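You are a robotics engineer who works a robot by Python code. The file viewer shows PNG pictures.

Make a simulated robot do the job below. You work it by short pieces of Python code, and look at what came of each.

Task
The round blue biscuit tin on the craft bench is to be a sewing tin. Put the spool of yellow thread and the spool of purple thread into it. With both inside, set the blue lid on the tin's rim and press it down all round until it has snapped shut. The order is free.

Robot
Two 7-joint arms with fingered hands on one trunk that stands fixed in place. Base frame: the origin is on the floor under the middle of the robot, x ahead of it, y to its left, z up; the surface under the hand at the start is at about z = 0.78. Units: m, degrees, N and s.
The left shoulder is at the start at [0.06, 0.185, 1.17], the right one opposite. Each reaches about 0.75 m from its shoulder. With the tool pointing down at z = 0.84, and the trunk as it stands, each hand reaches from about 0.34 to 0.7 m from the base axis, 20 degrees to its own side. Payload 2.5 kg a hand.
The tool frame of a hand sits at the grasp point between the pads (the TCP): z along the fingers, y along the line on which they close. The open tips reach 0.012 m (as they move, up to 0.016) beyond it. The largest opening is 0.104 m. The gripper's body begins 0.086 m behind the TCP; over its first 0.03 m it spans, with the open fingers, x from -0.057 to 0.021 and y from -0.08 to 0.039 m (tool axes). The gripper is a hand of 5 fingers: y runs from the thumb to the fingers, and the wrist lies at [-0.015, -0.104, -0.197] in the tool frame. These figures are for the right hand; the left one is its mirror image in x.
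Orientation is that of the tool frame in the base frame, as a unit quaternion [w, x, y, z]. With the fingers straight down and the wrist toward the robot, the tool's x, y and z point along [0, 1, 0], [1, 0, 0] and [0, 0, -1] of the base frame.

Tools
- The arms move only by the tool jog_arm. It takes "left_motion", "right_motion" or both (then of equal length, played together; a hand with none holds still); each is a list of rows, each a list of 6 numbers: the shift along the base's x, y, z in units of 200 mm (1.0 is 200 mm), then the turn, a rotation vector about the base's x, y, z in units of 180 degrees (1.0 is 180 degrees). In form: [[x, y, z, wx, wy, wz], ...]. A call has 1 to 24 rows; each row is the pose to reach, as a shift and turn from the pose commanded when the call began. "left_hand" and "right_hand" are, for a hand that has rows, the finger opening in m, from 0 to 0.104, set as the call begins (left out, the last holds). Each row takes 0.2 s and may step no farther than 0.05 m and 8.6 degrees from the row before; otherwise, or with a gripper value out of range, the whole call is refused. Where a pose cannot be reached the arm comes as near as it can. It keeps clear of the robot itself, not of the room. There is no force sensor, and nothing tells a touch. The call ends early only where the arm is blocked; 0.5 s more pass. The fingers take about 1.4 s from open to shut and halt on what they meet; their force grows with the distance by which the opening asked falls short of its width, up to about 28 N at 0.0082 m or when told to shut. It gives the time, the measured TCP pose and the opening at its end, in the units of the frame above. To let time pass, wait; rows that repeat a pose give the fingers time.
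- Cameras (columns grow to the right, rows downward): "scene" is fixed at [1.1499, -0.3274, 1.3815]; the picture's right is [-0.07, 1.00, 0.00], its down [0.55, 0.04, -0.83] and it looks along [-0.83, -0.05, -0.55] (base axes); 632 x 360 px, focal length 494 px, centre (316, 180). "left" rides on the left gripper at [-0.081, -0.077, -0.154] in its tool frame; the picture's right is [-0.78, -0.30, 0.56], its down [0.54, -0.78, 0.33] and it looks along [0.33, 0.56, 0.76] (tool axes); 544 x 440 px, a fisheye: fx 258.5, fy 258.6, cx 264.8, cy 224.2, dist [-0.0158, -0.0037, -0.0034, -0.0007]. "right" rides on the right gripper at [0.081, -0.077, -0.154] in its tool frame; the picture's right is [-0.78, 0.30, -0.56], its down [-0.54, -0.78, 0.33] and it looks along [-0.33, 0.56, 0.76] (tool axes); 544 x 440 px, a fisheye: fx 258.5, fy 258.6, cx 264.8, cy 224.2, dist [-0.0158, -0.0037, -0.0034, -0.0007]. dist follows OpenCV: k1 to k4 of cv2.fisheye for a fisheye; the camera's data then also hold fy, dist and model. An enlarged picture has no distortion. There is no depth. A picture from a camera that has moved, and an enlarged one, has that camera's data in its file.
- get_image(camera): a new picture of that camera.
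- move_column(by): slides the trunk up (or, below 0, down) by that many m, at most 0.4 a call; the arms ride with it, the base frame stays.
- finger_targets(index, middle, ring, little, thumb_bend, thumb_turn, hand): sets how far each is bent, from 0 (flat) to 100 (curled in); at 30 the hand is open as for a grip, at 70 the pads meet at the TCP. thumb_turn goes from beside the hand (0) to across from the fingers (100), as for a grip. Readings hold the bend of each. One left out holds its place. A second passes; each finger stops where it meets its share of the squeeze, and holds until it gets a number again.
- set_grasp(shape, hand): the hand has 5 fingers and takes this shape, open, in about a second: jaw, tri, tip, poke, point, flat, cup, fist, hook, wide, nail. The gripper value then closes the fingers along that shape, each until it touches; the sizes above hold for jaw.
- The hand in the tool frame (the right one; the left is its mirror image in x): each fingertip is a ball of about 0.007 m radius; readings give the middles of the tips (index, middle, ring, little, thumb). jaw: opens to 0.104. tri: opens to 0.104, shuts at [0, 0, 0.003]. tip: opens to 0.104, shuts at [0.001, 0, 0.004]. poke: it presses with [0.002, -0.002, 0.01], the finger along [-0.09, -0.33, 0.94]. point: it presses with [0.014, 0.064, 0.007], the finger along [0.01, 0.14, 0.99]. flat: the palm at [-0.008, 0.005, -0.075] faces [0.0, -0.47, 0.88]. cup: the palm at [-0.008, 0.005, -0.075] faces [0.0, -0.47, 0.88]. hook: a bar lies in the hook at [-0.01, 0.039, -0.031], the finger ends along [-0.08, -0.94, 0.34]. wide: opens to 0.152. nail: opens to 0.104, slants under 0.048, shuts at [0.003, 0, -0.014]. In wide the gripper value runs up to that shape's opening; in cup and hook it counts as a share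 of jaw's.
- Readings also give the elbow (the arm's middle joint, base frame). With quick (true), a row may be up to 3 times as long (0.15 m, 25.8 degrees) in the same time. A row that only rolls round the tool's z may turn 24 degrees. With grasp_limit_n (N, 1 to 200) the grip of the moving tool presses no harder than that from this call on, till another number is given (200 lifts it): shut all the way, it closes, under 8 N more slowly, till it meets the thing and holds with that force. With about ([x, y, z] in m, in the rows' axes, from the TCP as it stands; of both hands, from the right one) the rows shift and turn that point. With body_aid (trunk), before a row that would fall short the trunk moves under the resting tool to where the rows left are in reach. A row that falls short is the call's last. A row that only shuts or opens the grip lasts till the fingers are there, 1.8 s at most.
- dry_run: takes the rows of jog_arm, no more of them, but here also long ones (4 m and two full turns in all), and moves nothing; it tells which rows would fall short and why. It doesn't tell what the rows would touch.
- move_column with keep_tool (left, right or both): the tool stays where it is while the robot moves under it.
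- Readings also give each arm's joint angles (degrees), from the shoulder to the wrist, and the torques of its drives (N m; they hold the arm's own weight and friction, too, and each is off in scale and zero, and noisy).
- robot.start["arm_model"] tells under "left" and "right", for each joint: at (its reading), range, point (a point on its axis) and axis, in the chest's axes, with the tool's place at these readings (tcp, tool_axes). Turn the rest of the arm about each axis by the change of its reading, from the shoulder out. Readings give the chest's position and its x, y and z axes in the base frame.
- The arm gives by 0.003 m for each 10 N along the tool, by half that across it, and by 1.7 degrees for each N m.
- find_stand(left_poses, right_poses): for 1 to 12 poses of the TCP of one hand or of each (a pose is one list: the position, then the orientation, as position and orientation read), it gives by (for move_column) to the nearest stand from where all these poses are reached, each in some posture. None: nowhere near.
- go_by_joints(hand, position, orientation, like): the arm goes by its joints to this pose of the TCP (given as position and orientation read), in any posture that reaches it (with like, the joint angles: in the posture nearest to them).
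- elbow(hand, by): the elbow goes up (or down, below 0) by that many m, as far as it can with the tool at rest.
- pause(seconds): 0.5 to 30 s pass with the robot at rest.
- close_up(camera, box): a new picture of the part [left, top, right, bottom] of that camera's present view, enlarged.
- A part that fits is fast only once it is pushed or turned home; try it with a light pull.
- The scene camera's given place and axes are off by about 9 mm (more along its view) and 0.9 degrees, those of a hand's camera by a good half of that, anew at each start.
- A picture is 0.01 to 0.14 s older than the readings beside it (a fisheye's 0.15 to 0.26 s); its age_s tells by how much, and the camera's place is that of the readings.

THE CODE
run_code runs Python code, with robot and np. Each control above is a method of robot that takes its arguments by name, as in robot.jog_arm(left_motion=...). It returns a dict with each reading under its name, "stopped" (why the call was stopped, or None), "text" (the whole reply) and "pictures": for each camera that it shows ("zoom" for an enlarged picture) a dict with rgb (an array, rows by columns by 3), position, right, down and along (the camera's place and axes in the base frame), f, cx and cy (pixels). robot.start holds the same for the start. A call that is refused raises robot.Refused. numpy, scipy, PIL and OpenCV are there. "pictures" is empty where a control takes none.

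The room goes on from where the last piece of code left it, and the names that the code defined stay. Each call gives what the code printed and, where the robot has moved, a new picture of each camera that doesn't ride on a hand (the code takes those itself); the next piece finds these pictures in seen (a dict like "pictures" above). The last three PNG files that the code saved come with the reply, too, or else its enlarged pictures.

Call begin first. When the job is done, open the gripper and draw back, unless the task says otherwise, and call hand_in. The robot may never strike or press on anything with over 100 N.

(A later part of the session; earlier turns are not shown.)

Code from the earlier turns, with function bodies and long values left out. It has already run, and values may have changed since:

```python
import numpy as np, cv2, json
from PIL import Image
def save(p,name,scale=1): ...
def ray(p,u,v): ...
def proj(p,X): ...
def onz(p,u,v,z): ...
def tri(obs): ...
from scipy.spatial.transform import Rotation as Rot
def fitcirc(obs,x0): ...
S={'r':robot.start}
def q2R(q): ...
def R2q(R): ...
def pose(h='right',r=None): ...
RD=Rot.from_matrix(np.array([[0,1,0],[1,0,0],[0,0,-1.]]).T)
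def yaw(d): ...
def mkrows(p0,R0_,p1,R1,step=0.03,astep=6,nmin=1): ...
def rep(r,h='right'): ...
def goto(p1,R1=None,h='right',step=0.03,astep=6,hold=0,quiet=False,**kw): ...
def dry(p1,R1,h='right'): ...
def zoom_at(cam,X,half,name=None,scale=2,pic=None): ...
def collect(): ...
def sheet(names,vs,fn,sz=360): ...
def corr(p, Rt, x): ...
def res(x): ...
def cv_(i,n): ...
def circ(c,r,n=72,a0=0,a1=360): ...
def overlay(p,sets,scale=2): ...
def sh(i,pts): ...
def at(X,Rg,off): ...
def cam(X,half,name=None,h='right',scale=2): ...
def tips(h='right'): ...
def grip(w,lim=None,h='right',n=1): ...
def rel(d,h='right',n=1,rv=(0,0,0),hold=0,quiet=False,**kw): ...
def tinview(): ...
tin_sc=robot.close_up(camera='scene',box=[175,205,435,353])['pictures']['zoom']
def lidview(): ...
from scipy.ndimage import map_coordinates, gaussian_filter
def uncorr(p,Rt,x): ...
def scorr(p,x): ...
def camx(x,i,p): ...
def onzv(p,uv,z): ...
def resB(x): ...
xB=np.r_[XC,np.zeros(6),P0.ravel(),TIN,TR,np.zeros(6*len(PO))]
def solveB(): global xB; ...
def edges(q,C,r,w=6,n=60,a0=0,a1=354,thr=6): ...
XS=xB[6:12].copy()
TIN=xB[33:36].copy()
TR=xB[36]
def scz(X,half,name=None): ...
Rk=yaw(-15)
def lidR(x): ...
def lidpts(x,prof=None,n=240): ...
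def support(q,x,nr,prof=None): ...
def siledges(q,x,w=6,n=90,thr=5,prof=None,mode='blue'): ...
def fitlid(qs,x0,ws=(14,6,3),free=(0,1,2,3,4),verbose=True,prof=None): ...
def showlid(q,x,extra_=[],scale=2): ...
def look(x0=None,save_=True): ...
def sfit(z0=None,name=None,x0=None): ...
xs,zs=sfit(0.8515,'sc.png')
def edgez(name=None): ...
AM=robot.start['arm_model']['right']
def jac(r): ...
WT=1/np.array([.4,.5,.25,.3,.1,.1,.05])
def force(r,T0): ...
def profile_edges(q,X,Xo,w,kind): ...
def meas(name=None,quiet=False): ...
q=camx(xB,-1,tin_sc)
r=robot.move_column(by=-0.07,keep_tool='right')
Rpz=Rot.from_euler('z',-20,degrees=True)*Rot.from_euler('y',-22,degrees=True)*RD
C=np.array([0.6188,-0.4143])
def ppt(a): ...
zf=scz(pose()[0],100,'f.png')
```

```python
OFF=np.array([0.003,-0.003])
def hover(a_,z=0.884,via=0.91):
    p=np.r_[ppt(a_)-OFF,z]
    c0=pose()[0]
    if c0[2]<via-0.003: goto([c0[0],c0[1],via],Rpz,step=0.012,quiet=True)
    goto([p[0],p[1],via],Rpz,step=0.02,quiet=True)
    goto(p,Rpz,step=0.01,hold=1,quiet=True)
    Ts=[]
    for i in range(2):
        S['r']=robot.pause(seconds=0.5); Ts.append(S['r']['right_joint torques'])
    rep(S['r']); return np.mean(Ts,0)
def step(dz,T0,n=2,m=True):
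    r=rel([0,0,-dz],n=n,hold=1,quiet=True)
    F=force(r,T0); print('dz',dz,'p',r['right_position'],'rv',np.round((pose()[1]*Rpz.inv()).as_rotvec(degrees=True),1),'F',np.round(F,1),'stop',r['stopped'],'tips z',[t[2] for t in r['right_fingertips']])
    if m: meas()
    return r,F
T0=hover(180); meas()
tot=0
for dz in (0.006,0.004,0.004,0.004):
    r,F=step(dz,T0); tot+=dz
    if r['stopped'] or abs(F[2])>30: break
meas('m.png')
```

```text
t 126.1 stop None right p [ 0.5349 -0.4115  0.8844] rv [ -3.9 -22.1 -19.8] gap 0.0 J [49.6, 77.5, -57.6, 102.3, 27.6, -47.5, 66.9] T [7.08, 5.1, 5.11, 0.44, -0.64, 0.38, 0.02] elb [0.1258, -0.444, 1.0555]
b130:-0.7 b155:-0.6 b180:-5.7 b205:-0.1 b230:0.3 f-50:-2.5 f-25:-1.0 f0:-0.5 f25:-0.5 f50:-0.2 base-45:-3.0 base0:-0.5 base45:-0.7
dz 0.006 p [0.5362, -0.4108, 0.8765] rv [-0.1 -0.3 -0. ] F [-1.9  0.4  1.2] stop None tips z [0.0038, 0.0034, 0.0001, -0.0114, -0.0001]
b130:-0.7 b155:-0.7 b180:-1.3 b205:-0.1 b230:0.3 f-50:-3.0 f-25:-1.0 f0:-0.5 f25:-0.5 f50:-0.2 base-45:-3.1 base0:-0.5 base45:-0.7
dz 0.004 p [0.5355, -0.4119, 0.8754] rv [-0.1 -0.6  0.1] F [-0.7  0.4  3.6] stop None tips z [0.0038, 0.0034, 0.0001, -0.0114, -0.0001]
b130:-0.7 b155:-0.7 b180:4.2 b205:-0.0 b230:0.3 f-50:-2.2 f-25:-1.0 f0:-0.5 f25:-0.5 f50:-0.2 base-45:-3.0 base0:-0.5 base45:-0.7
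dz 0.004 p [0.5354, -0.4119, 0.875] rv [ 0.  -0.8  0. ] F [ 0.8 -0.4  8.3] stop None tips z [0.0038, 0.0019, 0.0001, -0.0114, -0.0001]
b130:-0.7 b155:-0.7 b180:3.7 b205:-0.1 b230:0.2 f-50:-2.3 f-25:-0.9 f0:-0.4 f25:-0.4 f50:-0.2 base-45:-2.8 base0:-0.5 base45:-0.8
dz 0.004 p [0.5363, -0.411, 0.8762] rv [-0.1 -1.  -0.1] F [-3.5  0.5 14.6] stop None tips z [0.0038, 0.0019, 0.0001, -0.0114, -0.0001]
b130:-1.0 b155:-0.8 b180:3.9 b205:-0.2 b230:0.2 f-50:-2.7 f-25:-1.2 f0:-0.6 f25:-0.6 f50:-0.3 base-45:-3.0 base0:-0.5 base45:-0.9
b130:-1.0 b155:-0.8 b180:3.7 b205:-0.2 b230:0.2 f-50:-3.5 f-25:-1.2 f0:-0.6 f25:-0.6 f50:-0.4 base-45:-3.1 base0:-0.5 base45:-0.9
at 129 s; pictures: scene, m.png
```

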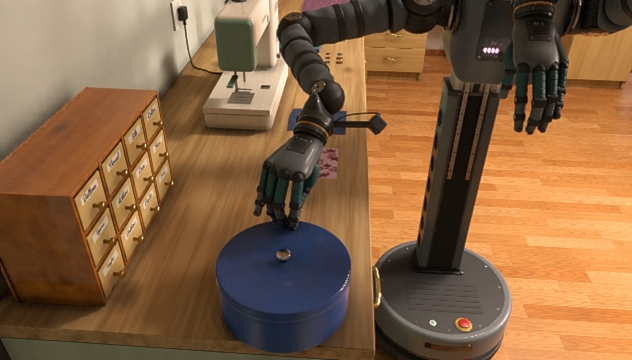

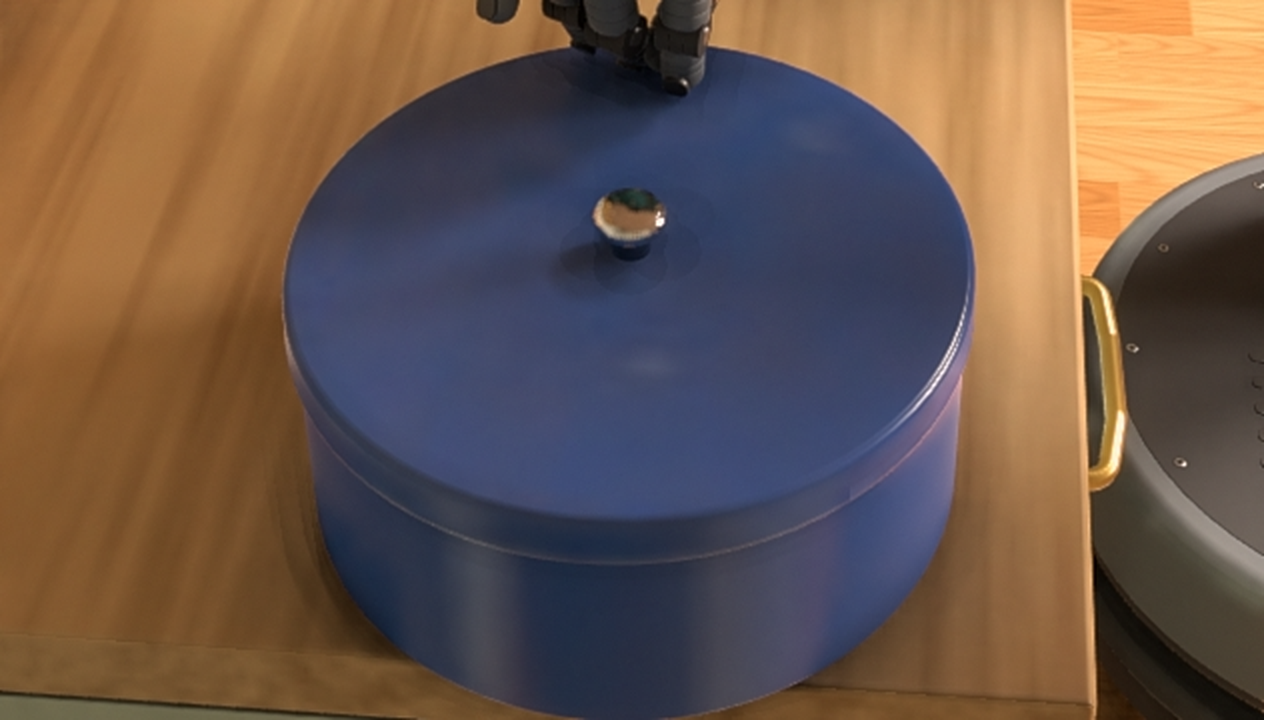

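```python
for dz in (0.004,0.004,0.004,0.004):
    r,F=step(dz,T0); tot+=dz
    if r['stopped'] or abs(F[2])>33: break
print(tot); meas('m.png'); print(S['r']['text'][:400])
```

```text
dz 0.004 p [0.5363, -0.411, 0.876] rv [-0.2 -1.3 -0.1] F [-5.2  0.4 20.2] stop None tips z [0.0038, 0.0019, 0.0001, -0.0114, -0.0001]
b130:-1.0 b155:-0.9 b180:4.0 b205:-0.2 b230:0.2 f-50:-3.0 f-25:-1.2 f0:-0.7 f25:-0.6 f50:-0.4 base-45:-3.0 base0:-0.5 base45:-1.0
dz 0.004 p [0.5362, -0.4109, 0.8759] rv [-0.2 -1.7  0. ] F [-4.3 -0.  23.4] stop None tips z [0.0038, 0.0019, 0.0001, -0.0114, -0.0001]
b130:-1.0 b155:-0.8 b180:3.9 b205:-0.2 b230:0.2 f-50:-3.5 f-25:-1.1 f0:-0.6 f25:-0.6 f50:-0.3 base-45:-3.2 base0:-0.5 base45:-1.0
dz 0.004 p [0.5361, -0.4109, 0.8757] rv [-0.3 -2.  -0.1] F [-6.3  0.1 28.1] stop None tips z [0.0038, 0.0019, 0.0001, -0.0114, 0.0004]
b130:-1.1 b155:-0.9 b180:3.8 b205:-0.3 b230:0.1 f-50:-3.2 f-25:-1.2 f0:-0.6 f25:-0.7 f50:-0.5 base-45:-3.0 base0:-0.5 base45:-1.1
dz 0.004 p [0.5353, -0.4114, 0.8746] rv [-0.2 -2.5 -0.1] F [-6.3 -0.6 32.6] stop None tips z [0.0038, 0.0019, 0.0001, -0.0114, 0.0004]
b130:-1.0 b155:-0.9 b180:-2.7 b205:-0.3 b230:0.2 f-50:-4.1 f-25:-1.2 f0:-0.7 f25:-0.7 f50:-0.5 base-45:-3.2 base0:-0.5 base45:-1.1
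0.034
b130:-1.1 b155:-0.9 b180:4.0 b205:-0.3 b230:0.2 f-50:-3.1 f-25:-1.3 f0:-0.7 f25:-0.7 f50:-0.5 base-45:-3.1 base0:-0.5 base45:-1.1
time_s: 131.7
left_position: [0.4136, -0.0667, 1.0326]
left_orientation: [0.0, 0.706, 0.708, 0.0]
left_finger_gap: 0.1037
left_shape: jaw
left_bend: [30.0, 30.0, 30.0, 30.0, 30.0, 97.0]
left_fingertips: [[-0.0058, 0.0577, 0.004], [0.0104, 0.0588, 0.0043], [0.0281, 0.0608, -0.0004], [0.043, 0.0565, -0.0193], [0.0001, -0.0584, 0.0016]]
left_joint angles: [115.3, 8.0, -87.3, 99.3, -101.2, 93.0, -89.2
at 132 s; pictures: scene, m.png
```

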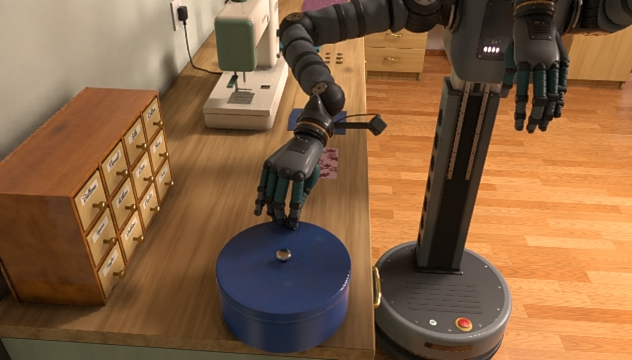

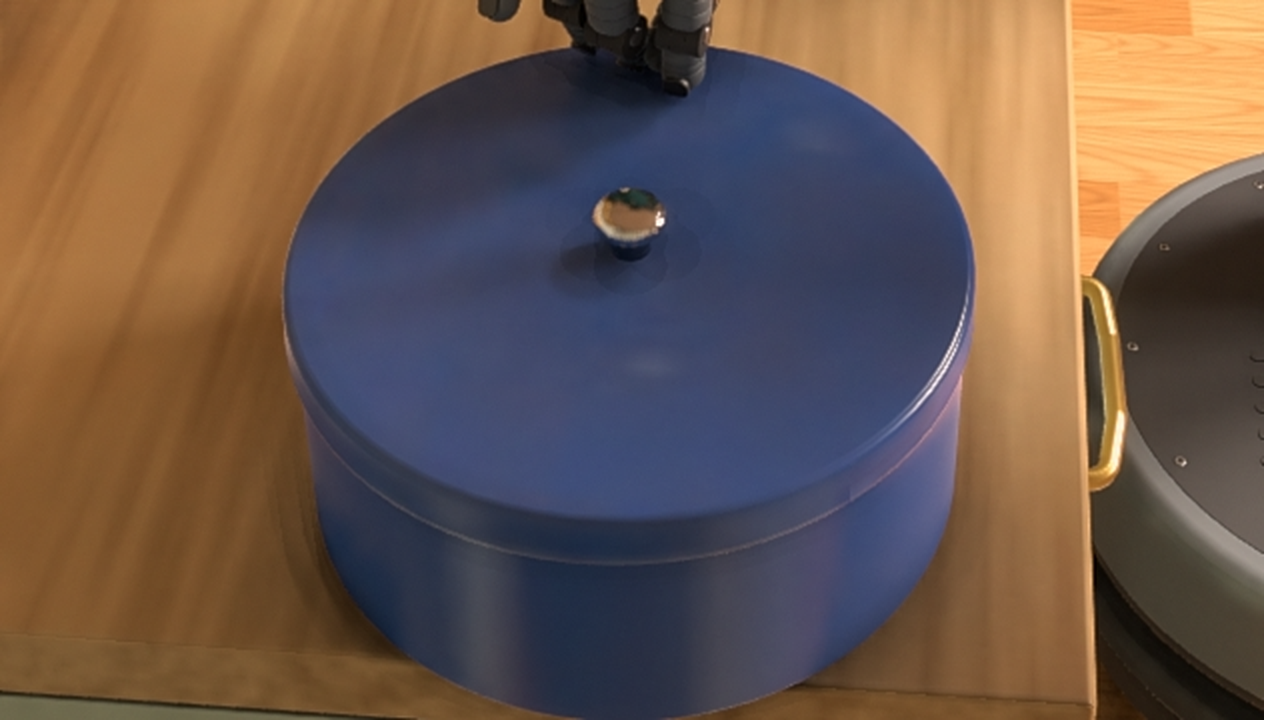

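```python
def unload(tot,dx=0):
    rel([-dx,0,tot],n=max(2,int(tot/0.006)),quiet=True)
def press(a_,Fmax=27,kx=-0.12,maxd=0.04):
    T0=hover(a_); tot=0; dx=0
    for dz in (0.010,0.008,0.006,0.004,0.004,0.004,0.004):
        ddx=kx*dz if tot>0 else 0
        r=rel([ddx,0,-dz],n=max(2,int(round(dz/0.003))),hold=1,quiet=True); tot+=dz; dx+=ddx
        F=force(r,T0); print('  ',round(tot,3),r['right_position'],np.round(F,1),r['stopped'])
        if r['stopped'] or F[2]>Fmax or tot>=maxd-1e-6 or np.hypot(F[0],F[1])>max(7,0.35*F[2]): break
    S['r']=robot.pause(seconds=0.5); print('  hold',np.round(force(S['r'],T0),1)); meas()
    if not r['stopped']: unload(tot,dx)
    return r
unload(tot); rep(S['r']); meas()
for a_ in (135,90):
    print('angle',a_); r=press(a_)
    if r['stopped']: break
meas('m.png')
```

```text
t 133.6 stop None right p [ 0.5355 -0.4115  0.8841] rv [ -3.6 -22.  -19.8] gap 0.0 J [49.1, 77.3, -56.6, 102.1, 28.4, -47.6, 66.2] T [6.69, 5.23, 5.03, 0.38, -0.63, 0.42, 0.04] elb [0.1215, -0.4437, 1.0555]
b130:-0.8 b155:-0.7 b180:-5.5 b205:-0.1 b230:0.2 f-50:-2.8 f-25:-1.2 f0:-0.5 f25:-0.5 f50:-0.4 base-45:-3.0 base0:-0.5 base45:-0.9
angle 135
t 138.0 stop None right p [ 0.5578 -0.3547  0.885 ] rv [ -3.8 -22.  -19.7] gap 0.0 J [53.2, 67.1, -58.3, 103.4, 23.2, -58.6, 68.2] T [7.96, 3.93, 4.98, 0.8, -0.76, 0.37, 0.02] elb [0.1621, -0.4311, 1.0352]
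   0.01 [0.559, -0.3562, 0.8766] [-1.1  0.1  2.9] None
   0.018 [0.5591, -0.3541, 0.8744] [-0.4 -1.7 12.7] None
   0.024 [0.5595, -0.3543, 0.8739] [-0.7 -1.9 19.2] None
   0.028 [0.5587, -0.3545, 0.8755] [-1.9 -1.9 24.2] None
   0.032 [0.5586, -0.3545, 0.8753] [-1.3 -1.4 29.3] None
  hold [ 0.3 -1.8 28.4]
b130:-1.0 b155:4.6 b180:-0.5 b205:-0.2 b230:0.2 f-50:5.3 f-25:-1.0 f0:-0.5 f25:-0.6 f50:-0.4 base-45:-2.8 base0:-0.5 base45:-1.0
angle 90
t 148.7 stop None right p [ 0.6137 -0.3327  0.8851] rv [ -3.9 -21.7 -19.9] gap 0.0 J [59.3, 54.0, -59.3, 88.5, 22.7, -58.7, 62.0] T [9.6, 2.78, 4.62, 1.16, -0.71, 0.47, 0.01] elb [0.214, -0.3945, 1.0159]
   0.01 [0.6151, -0.3327, 0.8769] [-1.1 -0.3  4. ] None
   0.018 [0.6154, -0.3329, 0.8752] [-0.8 -1.1 12.3] None
   0.024 [0.6148, -0.3341, 0.8765] [-0.7 -1.5 19.2] None
   0.028 [0.6152, -0.3343, 0.876] [-1.1 -2.5 24.5] None
   0.032 [0.6163, -0.3336, 0.8754] [ 0.1 -2.6 28.9] None
  hold [ 0.9 -2.8 28.5]
b130:-0.6 b155:0.9 b180:-0.5 b205:-0.1 b230:0.2 f-50:-1.4 f-25:-0.9 f0:-0.5 f25:-0.6 f50:-0.6 base-45:-2.7 base0:-0.5 base45:-1.1
b130:-0.6 b155:-7.1 b180:-0.3 b205:-0.1 b230:0.2 f-50:-1.9 f-25:-0.9 f0:-0.4 f25:-0.5 f50:-0.4 base-45:-2.8 base0:-0.3 base45:-0.9
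at 155 s; pictures: scene, m.png
```

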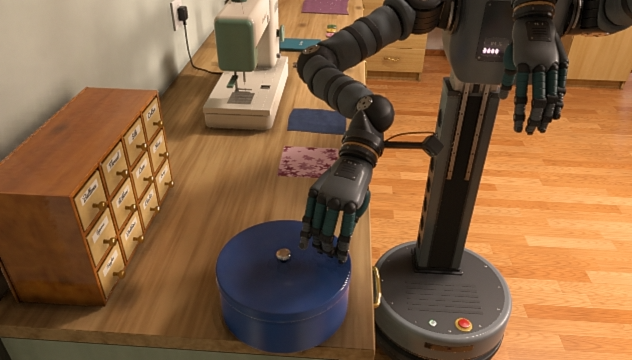

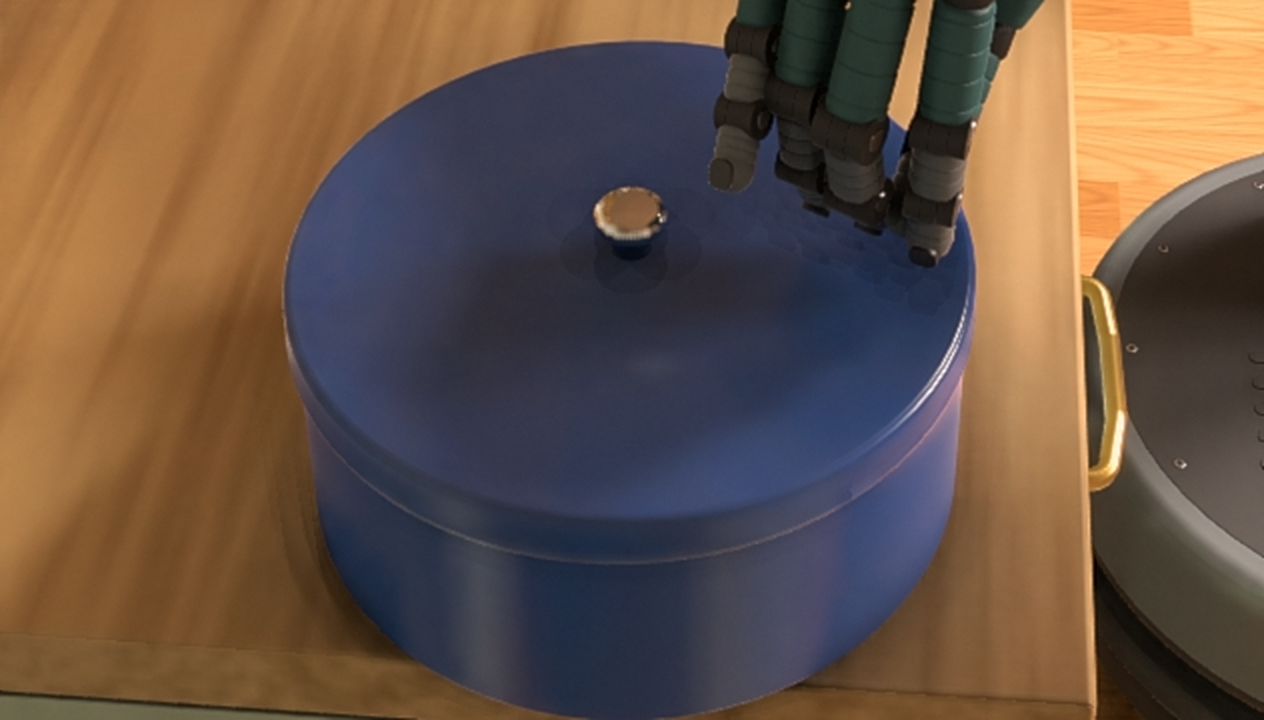

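```python
for a_ in (45,0):
    print('angle',a_); r=press(a_,kx=-0.15)
    if r['stopped']: break
meas('m.png')
```

```text
angle 45
t 159.2 stop None right p [ 0.6751 -0.3537  0.8851] rv [ -3.5 -21.9 -19.7] gap 0.0 J [66.2, 43.8, -59.6, 64.7, 27.3, -48.7, 50.6] T [11.27, 2.43, 3.99, 1.61, -0.54, 0.63, 0.01] elb [0.2523, -0.3609, 1.019]
   0.01 [0.674, -0.3549, 0.8762] [ 0.3 -0.1  4. ] None
   0.018 [0.674, -0.3544, 0.8769] [-0.5 -0.9 13.2] None
   0.024 [0.6738, -0.3543, 0.8765] [-0.6 -1.3 19.1] None
   0.028 [0.6735, -0.3551, 0.8766] [ 0.1 -2.7 24.3] None
   0.032 [0.6733, -0.355, 0.8764] [-0.3 -3.  28.3] None
  hold [ 1.2 -3.6 27.4]
b130:1.9 b155:-5.8 b180:2.2 b205:-0.1 b230:0.2 f-50:-2.3 f-25:-0.8 f0:-0.5 f25:-0.6 f50:-0.6 base-45:-1.9 base0:-0.5 base45:-1.0
angle 0
t 170.1 stop None right p [ 0.6735 -0.4118  0.8852] rv [ -4.1 -21.6 -19.8] gap 0.0 J [67.4, 46.1, -59.7, 55.3, 35.9, -40.4, 40.1] T [11.17, 2.42, 3.77, 1.52, -0.37, 0.77, 0.02] elb [0.2491, -0.3688, 1.0292]
   0.01 [0.6745, -0.4113, 0.8795] [ 0.2 -0.9  4.2] None
   0.018 [0.6734, -0.412, 0.8779] [ 0.4 -1.6 13.4] None
   0.024 [0.6734, -0.4119, 0.8774] [-0.  -2.9 20.7] None
   0.028 [0.6741, -0.4119, 0.8766] [ 0.1 -3.6 24.5] None
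   0.032 [0.6743, -0.412, 0.8762] [ 1.4 -4.1 28.4] None
  hold [ 2.  -4.2 28.1]
b130:-0.3 b155:-0.4 b180:-3.5 b205:-4.6 b230:0.2 f-50:-1.3 f-25:-0.6 f0:-0.3 f25:-0.5 f50:-0.7 base-45:-2.0 base0:-0.5 base45:-1.0
b130:-0.2 b155:-0.3 b180:-7.0 b205:-1.0 b230:0.3 f-50:-1.6 f-25:-0.5 f0:-0.2 f25:-0.4 f50:-0.3 base-45:-1.9 base0:-0.5 base45:-0.8
at 177 s; pictures: scene, m.png
```

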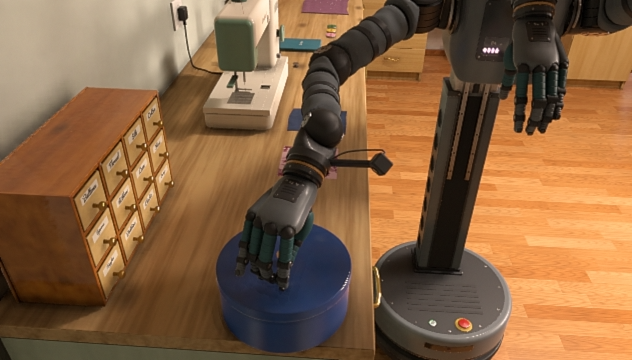

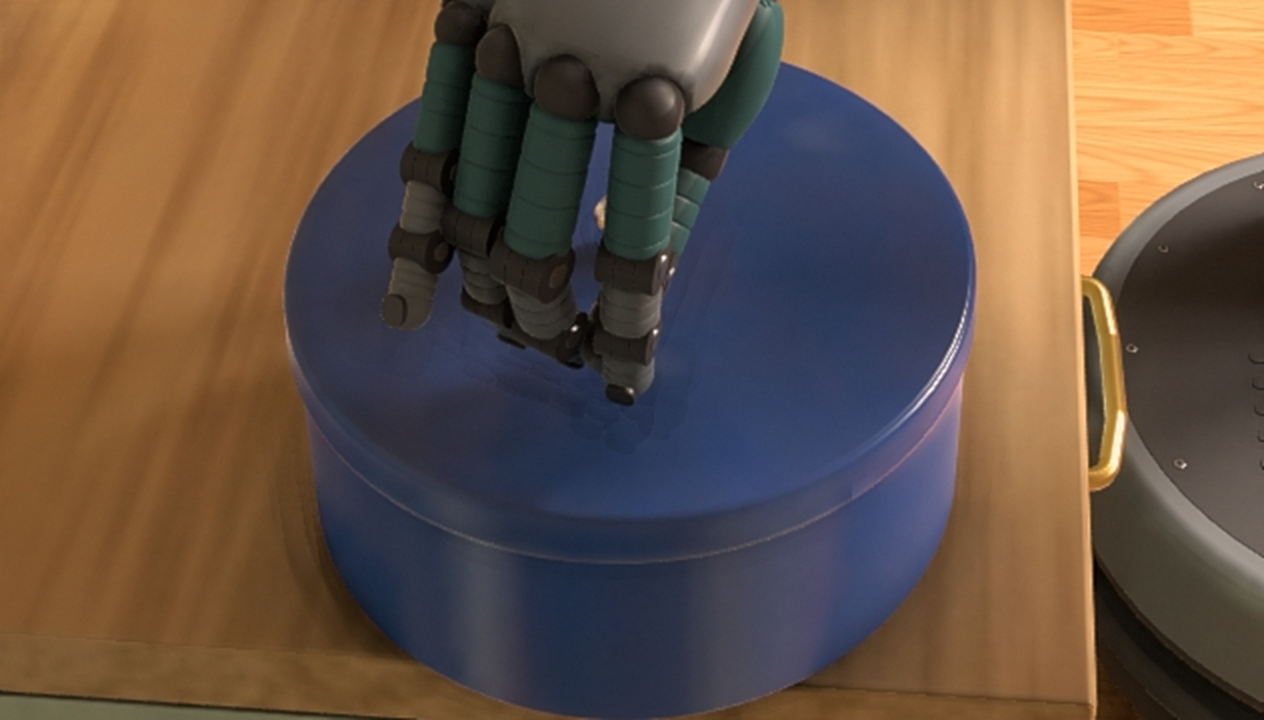

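```python
for a_ in (315,270,225):
    print('angle',a_); r=press(a_,kx=-0.14)
    if r['stopped']: break
rel([0,0,0.04],n=3)
goto([0.50,-0.43,0.94],yaw(-15),hold=1)
meas('m.png'); xs,zs=sfit(0.85,'sc.png'); fitlid([zs],xs)
```

```text
angle 315
t 181.8 stop None right p [ 0.6712 -0.4675  0.8844] rv [ -3.9 -21.9 -19.6] gap 0.0 J [68.5, 45.7, -55.6, 42.4, 47.9, -33.7, 21.7] T [11.07, 2.4, 3.04, 1.81, -0.16, 0.92, 0.03] elb [0.2516, -0.3685, 1.0359]
   0.01 [0.6707, -0.467, 0.878] [ 0.8 -0.9  2.6] None
   0.018 [0.6707, -0.4666, 0.8755] [ 0.7 -1.8 11.9] None
   0.024 [0.6706, -0.4665, 0.875] [ 0.6 -2.3 18.5] None
   0.028 [0.6728, -0.4667, 0.876] [ 0.3 -3.3 22.3] None
   0.032 [0.6727, -0.4667, 0.8756] [ 0.6 -3.8 26.7] None
   0.036 [0.6707, -0.4667, 0.8752] [ 1.8 -4.4 30.6] None
  hold [ 2.  -4.5 30.4]
b130:-0.0 b155:-0.2 b180:-0.1 b205:1.4 b230:6.9 f-50:-1.8 f-25:-0.5 f0:-0.2 f25:-0.4 f50:-0.7 base-45:-1.7 base0:-0.3 base45:-0.9
angle 270
t 194.3 stop None right p [ 0.6178 -0.4926  0.8835] rv [ -3.8 -21.8 -20.1] gap 0.0 J [62.0, 60.8, -57.5, 61.6, 48.4, -35.0, 31.1] T [9.36, 4.36, 4.3, 1.03, -0.25, 0.86, 0.01] elb [0.1948, -0.4095, 1.0355]
   0.01 [0.618, -0.4921, 0.8765] [ 1.  -0.3  2.4] None
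   0.018 [0.6182, -0.4922, 0.8758] [-0.1 -0.2 12.4] None
   0.024 [0.6183, -0.4922, 0.8755] [-1.6 -0.  19.8] None
   0.028 [0.6182, -0.4921, 0.8753] [-1.7 -0.3 23.3] None
   0.032 [0.6174, -0.4927, 0.8751] [ 0.7 -1.7 27.2] None
  hold [ 0.8 -1.5 26.9]
b130:0.8 b155:0.2 b180:-0.1 b205:-0.2 b230:-3.4 f-50:-0.2 f-25:0.2 f0:-0.1 f25:-0.6 f50:-1.3 base-45:-0.1 base0:-0.6 base45:-1.8
angle 225
t 205.1 stop None right p [ 0.5623 -0.4679  0.8845] rv [ -3.7 -21.7 -19.6] gap 0.0 J [51.3, 74.2, -55.6, 85.6, 38.8, -37.9, 50.5] T [7.46, 5.46, 5.13, 0.45, -0.43, 0.62, 0.02] elb [0.1391, -0.4403, 1.0521]
   0.01 [0.5606, -0.469, 0.8764] [ 2.1 -1.1  3.2] None
   0.018 [0.5607, -0.4692, 0.8761] [-1.   0.6 13.3] None
   0.024 [0.5605, -0.4692, 0.8759] [-0.9  0.6 20.7] None
   0.028 [0.5598, -0.4673, 0.8755] [ 3.5 -1.  23.6] None
   0.032 [0.5596, -0.4673, 0.8754] [ 3.6 -1.6 28.1] None
  hold [ 3.2 -1.2 28.5]
b130:1.0 b155:0.2 b180:-0.1 b205:-0.3 b230:-0.8 f-50:0.2 f-25:0.4 f0:-0.0 f25:-0.7 f50:-1.6 base-45:-0.0 base0:-0.6 base45:-1.9
t 212.1 stop None right p [ 0.5606 -0.4659  0.925 ] rv [ -3.6 -21.8 -19.5] gap 0.0 J [55.4, 75.2, -52.8, 87.3, 44.6, -43.7, 44.3] T [7.69, 5.37, 5.14, 0.36, -0.4, 0.79, 0.0] elb [0.1369, -0.4392, 1.0588]
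t 213.5 stop None right p [ 0.4988 -0.4304  0.9389] rv [ -0.3   0.  -14.8] gap 0.0 J [65.7, 74.4, -50.6, 88.2, 66.7, -71.8, 25.7] T [7.64, 3.06, 4.7, 0.4, -0.33, 0.66, 0.04] elb [0.1416, -0.442, 1.0743]
b130:0.9 b155:0.3 b180:-0.0 b205:-0.1 b230:-0.5 f-50:0.2 f-25:0.5 f0:-0.0 f25:-0.7 f50:-1.5 base-45:-0.0 base0:-0.6 base45:-1.8
lid [ 0.6173 -0.4137  0.8494] tilt [ 0.67 -0.2 ] n [52] rms mm 0.62 mean 0.13
lid [ 0.6193 -0.4124  0.851 ] tilt [-0.25 -0.24] n [50] rms mm 0.13 mean -0.0
at 214 s; pictures: scene, m.png, sc.png
```

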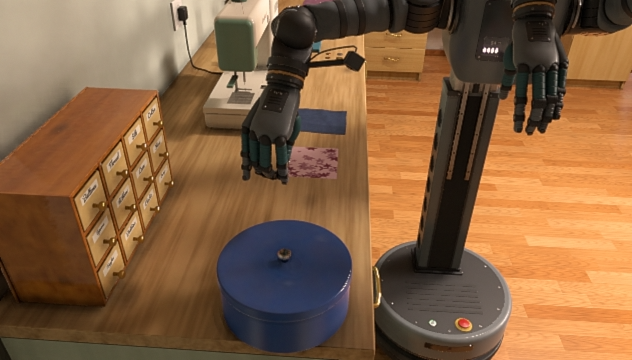

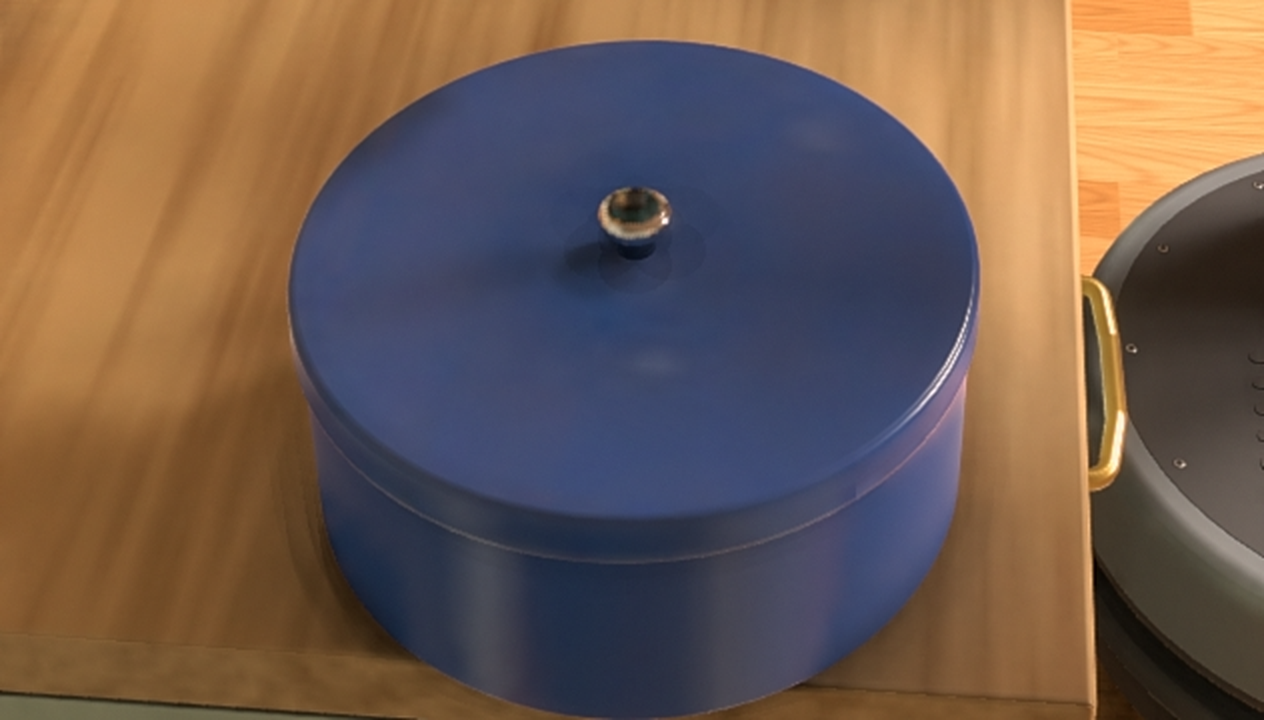

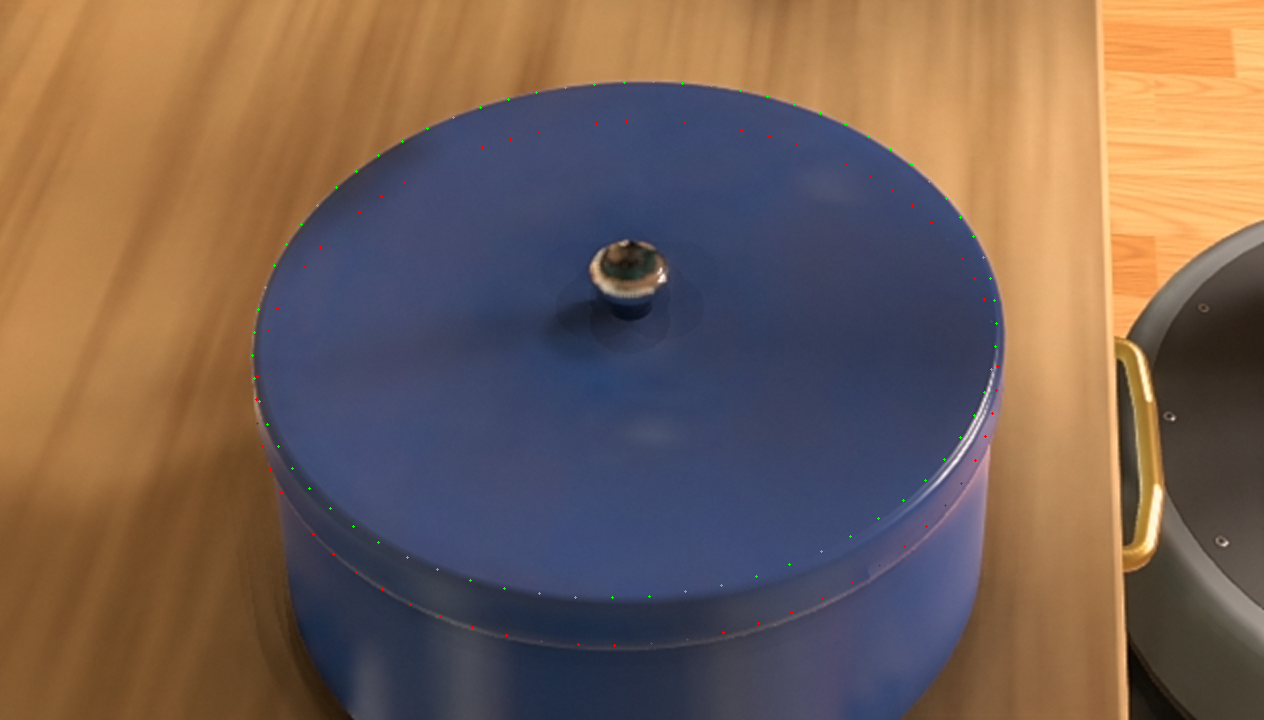

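```python
r=robot.set_grasp(shape='tri',hand='right'); S['r']=r
Pk2=np.array([0.6192,-0.4122,0.8815])
goto(Pk2+[0,0,0.05],Rk,right_hand=0.042,step=0.02,hold=2)
goto(Pk2+[0,0,0.018],Rk,step=0.01,hold=1)
S['r']=robot.pause(seconds=0.5); rep(S['r'])
K2=np.array([0.6190,-0.4124,0.8828])
zz=cam(K2,70)
Image.fromarray(overlay(zz,[tips(),circ(K2,.01,24)],1.5)).save('h.png')
zs=scz(K2+[0,0,.01],60)
Image.fromarray(overlay(zs,[tips(),circ(K2,.01,24)],2)).save('sc.png')
```

```text
t 217.4 stop None right p [ 0.6197 -0.4129  0.9312] rv [  0.   -0.3 -15.4] gap 0.0417 J [79.7, 44.8, -54.6, 46.9, 57.0, -68.0, 12.3] T [10.91, 1.35, 3.06, 1.79, -0.09, 0.68, 0.03] elb [0.2637, -0.3621, 1.0724]
t 218.6 stop None right p [ 0.6203 -0.4119  0.9006] rv [  0.    0.3 -14.8] gap 0.0417 J [75.9, 44.5, -54.2, 46.3, 57.1, -64.6, 11.9] T [10.89, 1.89, 2.98, 2.03, -0.16, 0.78, 0.06] elb [0.2612, -0.3649, 1.0601]
t 219.1 stop None right p [ 0.6202 -0.412   0.9005] rv [  0.    0.3 -14.8] gap 0.0417 J [75.9, 44.5, -54.2, 46.3, 57.1, -64.6, 11.9] T [11.42, 1.78, 2.89, 1.75, -0.09, 0.67, 0.02] elb [0.2612, -0.3649, 1.0601]
at 219 s; pictures: scene, h.png, sc.png
```

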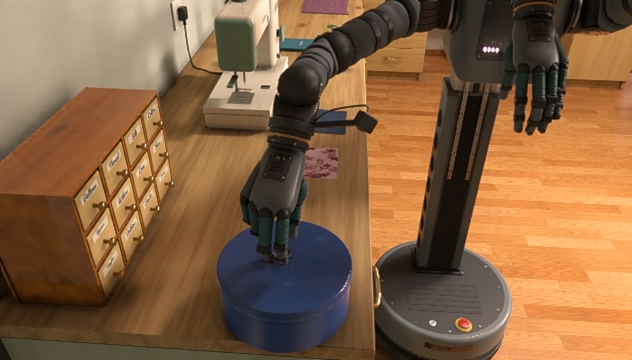

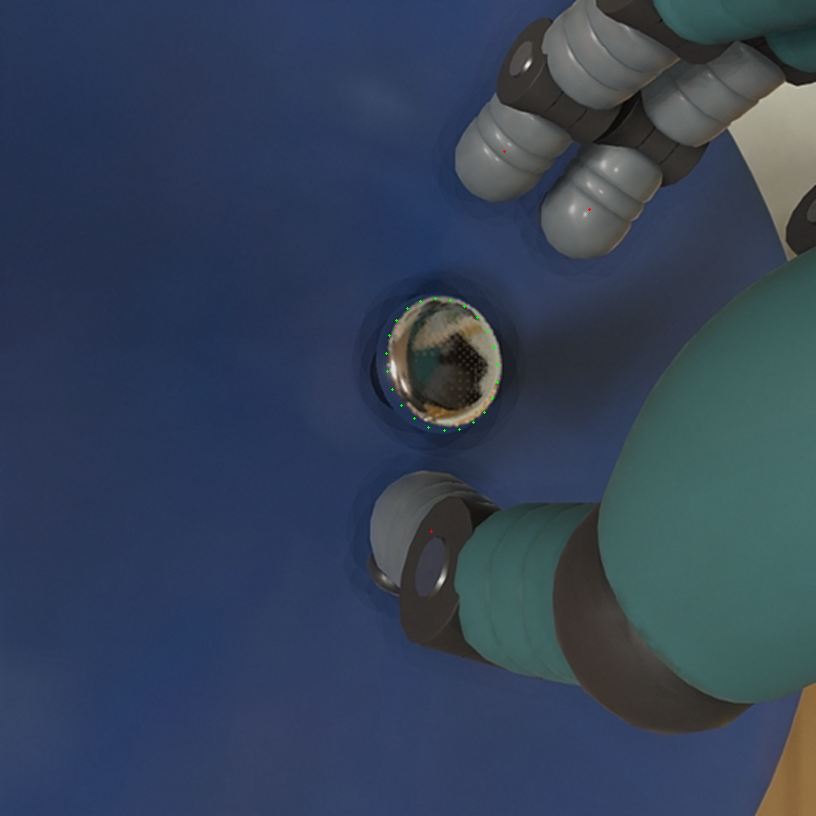

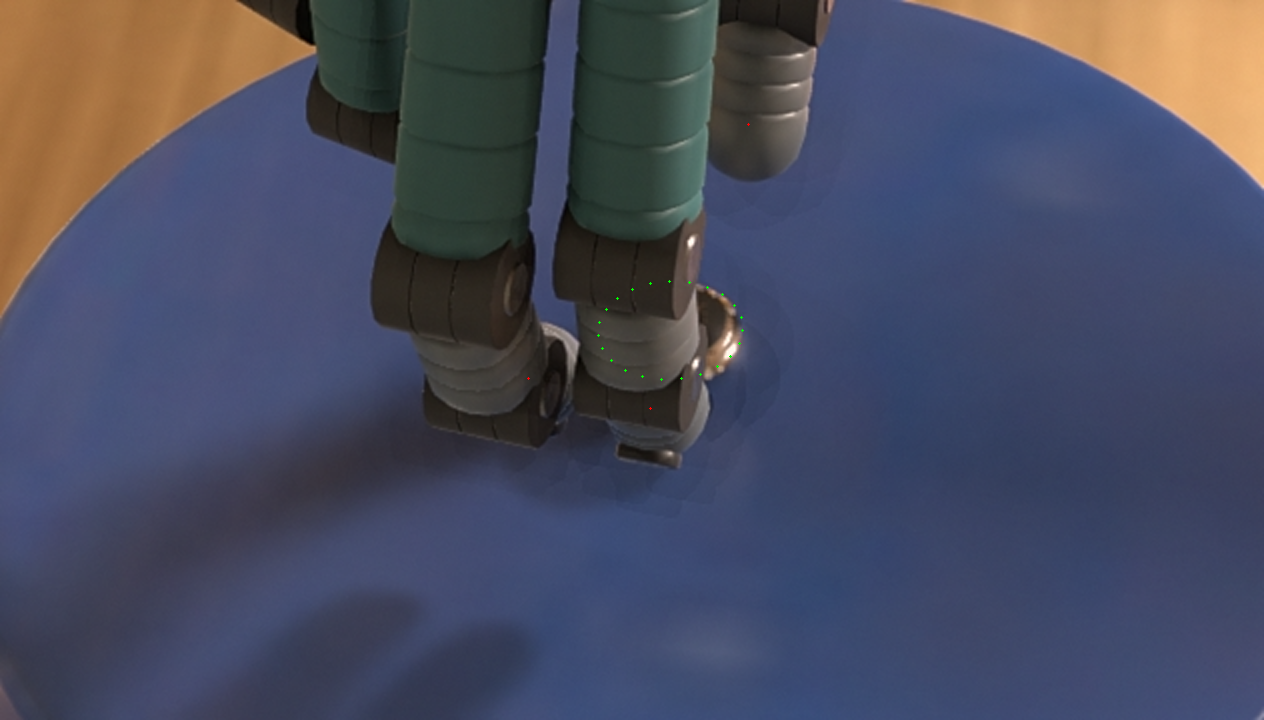

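```python
rel([-0.0008,-0.0003,-0.0185],n=5,hold=1)
grip(0.0,14); S['r']=robot.pause(seconds=0.7); rep(S['r'])
T0=np.array(S['r']['right_joint torques'])
def big():
    return scorr(robot.close_up(camera='scene',box=[160,215,412,359])['pictures']['zoom'],XS)
b0=big(); meas()
for i in range(2):
    r=rel([0,0,0.003],n=3,hold=1); print(np.round(force(r,T0),1))
    S['r']=robot.pause(seconds=0.5)
b1=big()
save(b0,'b0.png',2); save(b1,'b1.png',2)
d=np.abs(b1['rgb'].astype(int)-b0['rgb'].astype(int)).max(2); Image.fromarray(cv2.resize(np.clip(d*5,0,255).astype(np.uint8),None,fx=2,fy=2)).save('d.png')
```

```text
t 220.5 stop None right p [ 0.6194 -0.4122  0.8811] rv [ -0.1   0.2 -14.8] gap 0.0417 J [73.4, 44.5, -53.9, 46.2, 57.0, -62.2, 12.1] T [10.49, 2.02, 3.12, 1.45, -0.12, 0.65, -0.05] elb [0.2613, -0.3625, 1.0543]
t 222.2 stop None right p [ 0.6181 -0.4134  0.8806] rv [  0.    0.2 -14.8] gap 0.0108 J [73.4, 44.5, -53.9, 46.3, 57.0, -62.1, 12.2] T [9.38, 2.43, 2.4, 1.88, 0.05, 0.07, 0.01] elb [0.2613, -0.3625, 1.0543]
[[0.0089, 0.0119, 0.0047], [-0.0091, 0.012, 0.0036], [-0.0247, -0.0072, -0.0572], [-0.036, -0.0077, -0.0643], [-0.0003, -0.0153, 0.003]] [65.0, 66.0, 97.0, 98.0, 64.0, 100.0]
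t 222.9 stop None right p [ 0.6179 -0.4138  0.8802] rv [  0.   0. -15.] gap 0.0103 J [73.3, 44.6, -53.9, 46.4, 57.0, -62.1, 12.3] T [9.66, 1.7, 2.45, 1.77, 0.13, 0.05, -0.05] elb [0.2589, -0.3628, 1.0543]
b130:1.0 b155:0.3 b180:-4.3 b205:3.2 b230:-0.5 f-50:0.5 f-25:0.5 f0:0.1 f25:-0.7 f50:-1.5 base-45:-0.0 base0:-0.6 base45:-1.8
t 223.9 stop None right p [ 0.6201 -0.4127  0.8832] rv [ -0.1   0.2 -14.8] gap 0.0098 J [73.6, 44.5, -53.9, 46.3, 57.0, -62.6, 12.1] T [12.04, 2.2, 3.3, 1.73, -0.07, 0.63, -0.03] elb [0.2576, -0.3639, 1.0521]
[-1.1  1.1 -3.4]
t 225.2 stop None right p [ 0.6196 -0.4141  0.8866] rv [ -0.1   0.2 -14.8] gap 0.0098 J [74.0, 44.6, -53.8, 46.5, 57.0, -63.1, 12.0] T [11.85, 2.26, 3.28, 1.9, -0.12, 0.81, 0.02] elb [0.26, -0.3637, 1.054]
[-2.3  1.4 -2.9]
at 226 s; pictures: scene, b0.png, b1.png, d.png
```

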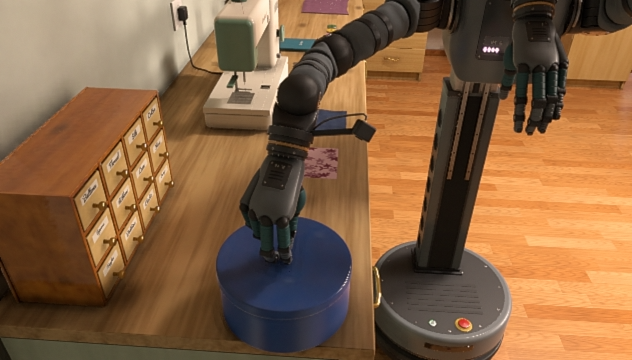

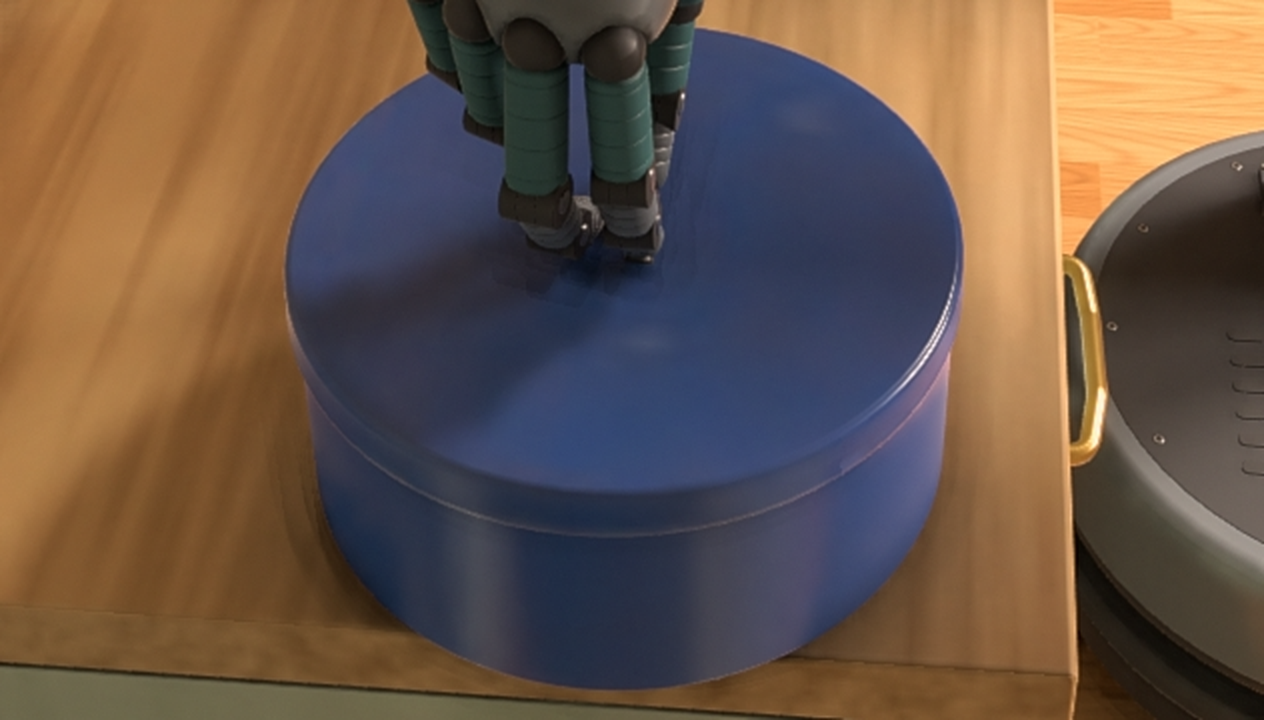

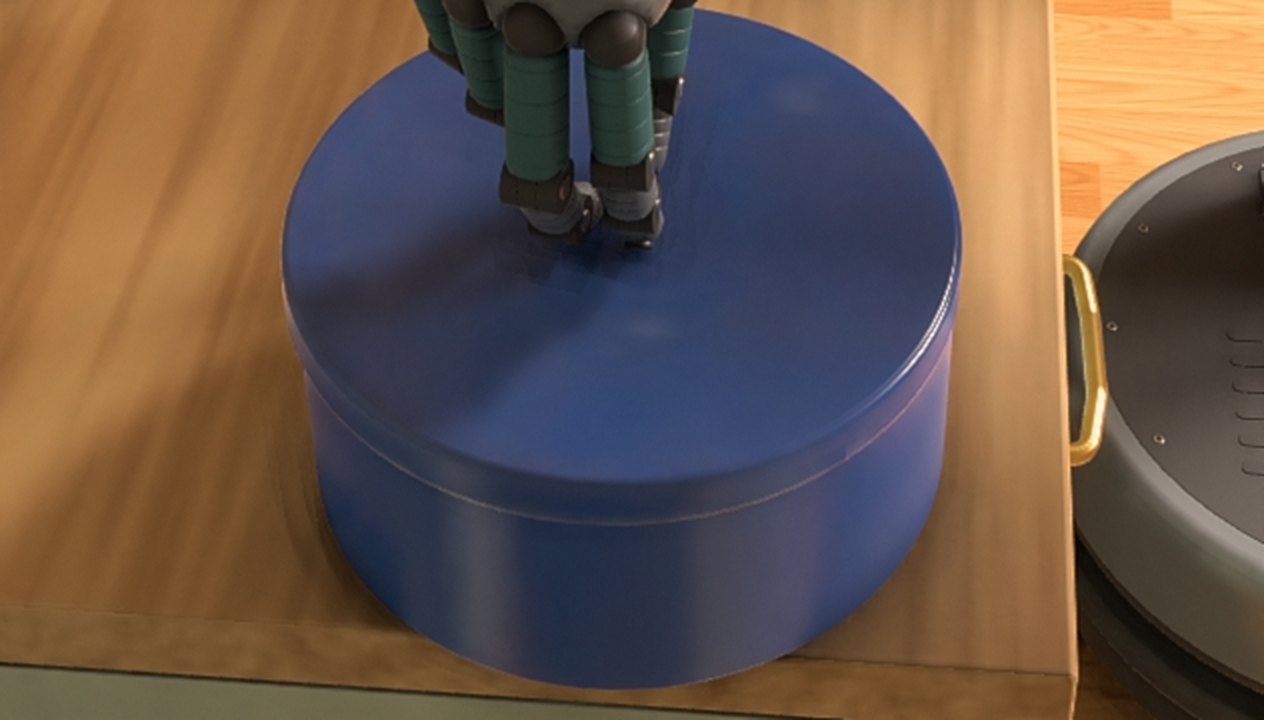

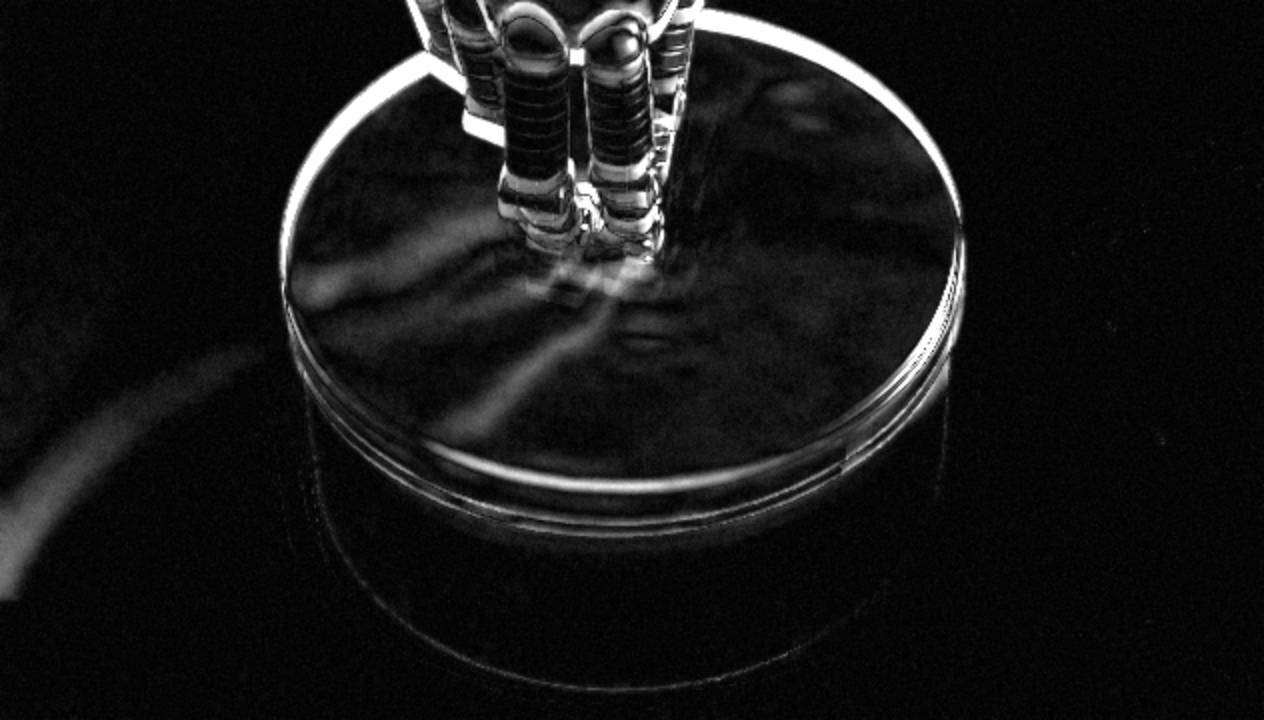

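```python
TP=[(TR,0.0),(TR,0.045)]
def fittin(q,x0=None,v=True):
    x,E=fitlid([q],[TIN[0],TIN[1],0.781,0,0] if x0 is None else x0,ws=(8,4,3),free=(0,1),prof=TP,verbose=v); return x
print('tin at start'); t0=fittin(camx(xB,-1,tin_sc))
print('tin now'); t1=fittin(b1); print(np.round((t1-t0)*1000,1)); t2=fittin(b0)
print('lid before pull',); l0,_=fitlid([b0],[0.619,-0.4124,0.851,0,0])
print('lid now'); l1,_=fitlid([b1],[0.619,-0.4124,0.856,0,0])
zz=cam(pose()[0]+[-0.01,0.02,-0.02],135); fitlid([zz],l1); fitlid([zz,b1],l1)
```

```text
tin at start
lid [ 0.6171 -0.4138  0.781 ] tilt [0. 0.] n [33] rms mm 0.28 mean 0.12
tin now
lid [ 0.6176 -0.4127  0.781 ] tilt [0. 0.] n [40] rms mm 0.39 mean 0.16
[0.5 1.1 0.  0.  0. ]
lid [ 0.6178 -0.4128  0.781 ] tilt [0. 0.] n [39] rms mm 0.3 mean 0.13
lid before pull
lid [ 0.6192 -0.4124  0.8509] tilt [-0.29 -0.28] n [43] rms mm 0.13 mean -0.0
lid now
lid [ 0.6184 -0.4131  0.8563] tilt [-1.28  1.37] n [41] rms mm 0.14 mean 0.0
lid [ 0.6173 -0.4135  0.8554] tilt [-1.48  1.58] n [70] rms mm 0.28 mean 0.03
lid [ 0.6173 -0.4134  0.8554] tilt [-1.4   1.62] n [70, 41] rms mm 0.27 mean 0.03
at 226 s; pictures: 438_zoom.png
```

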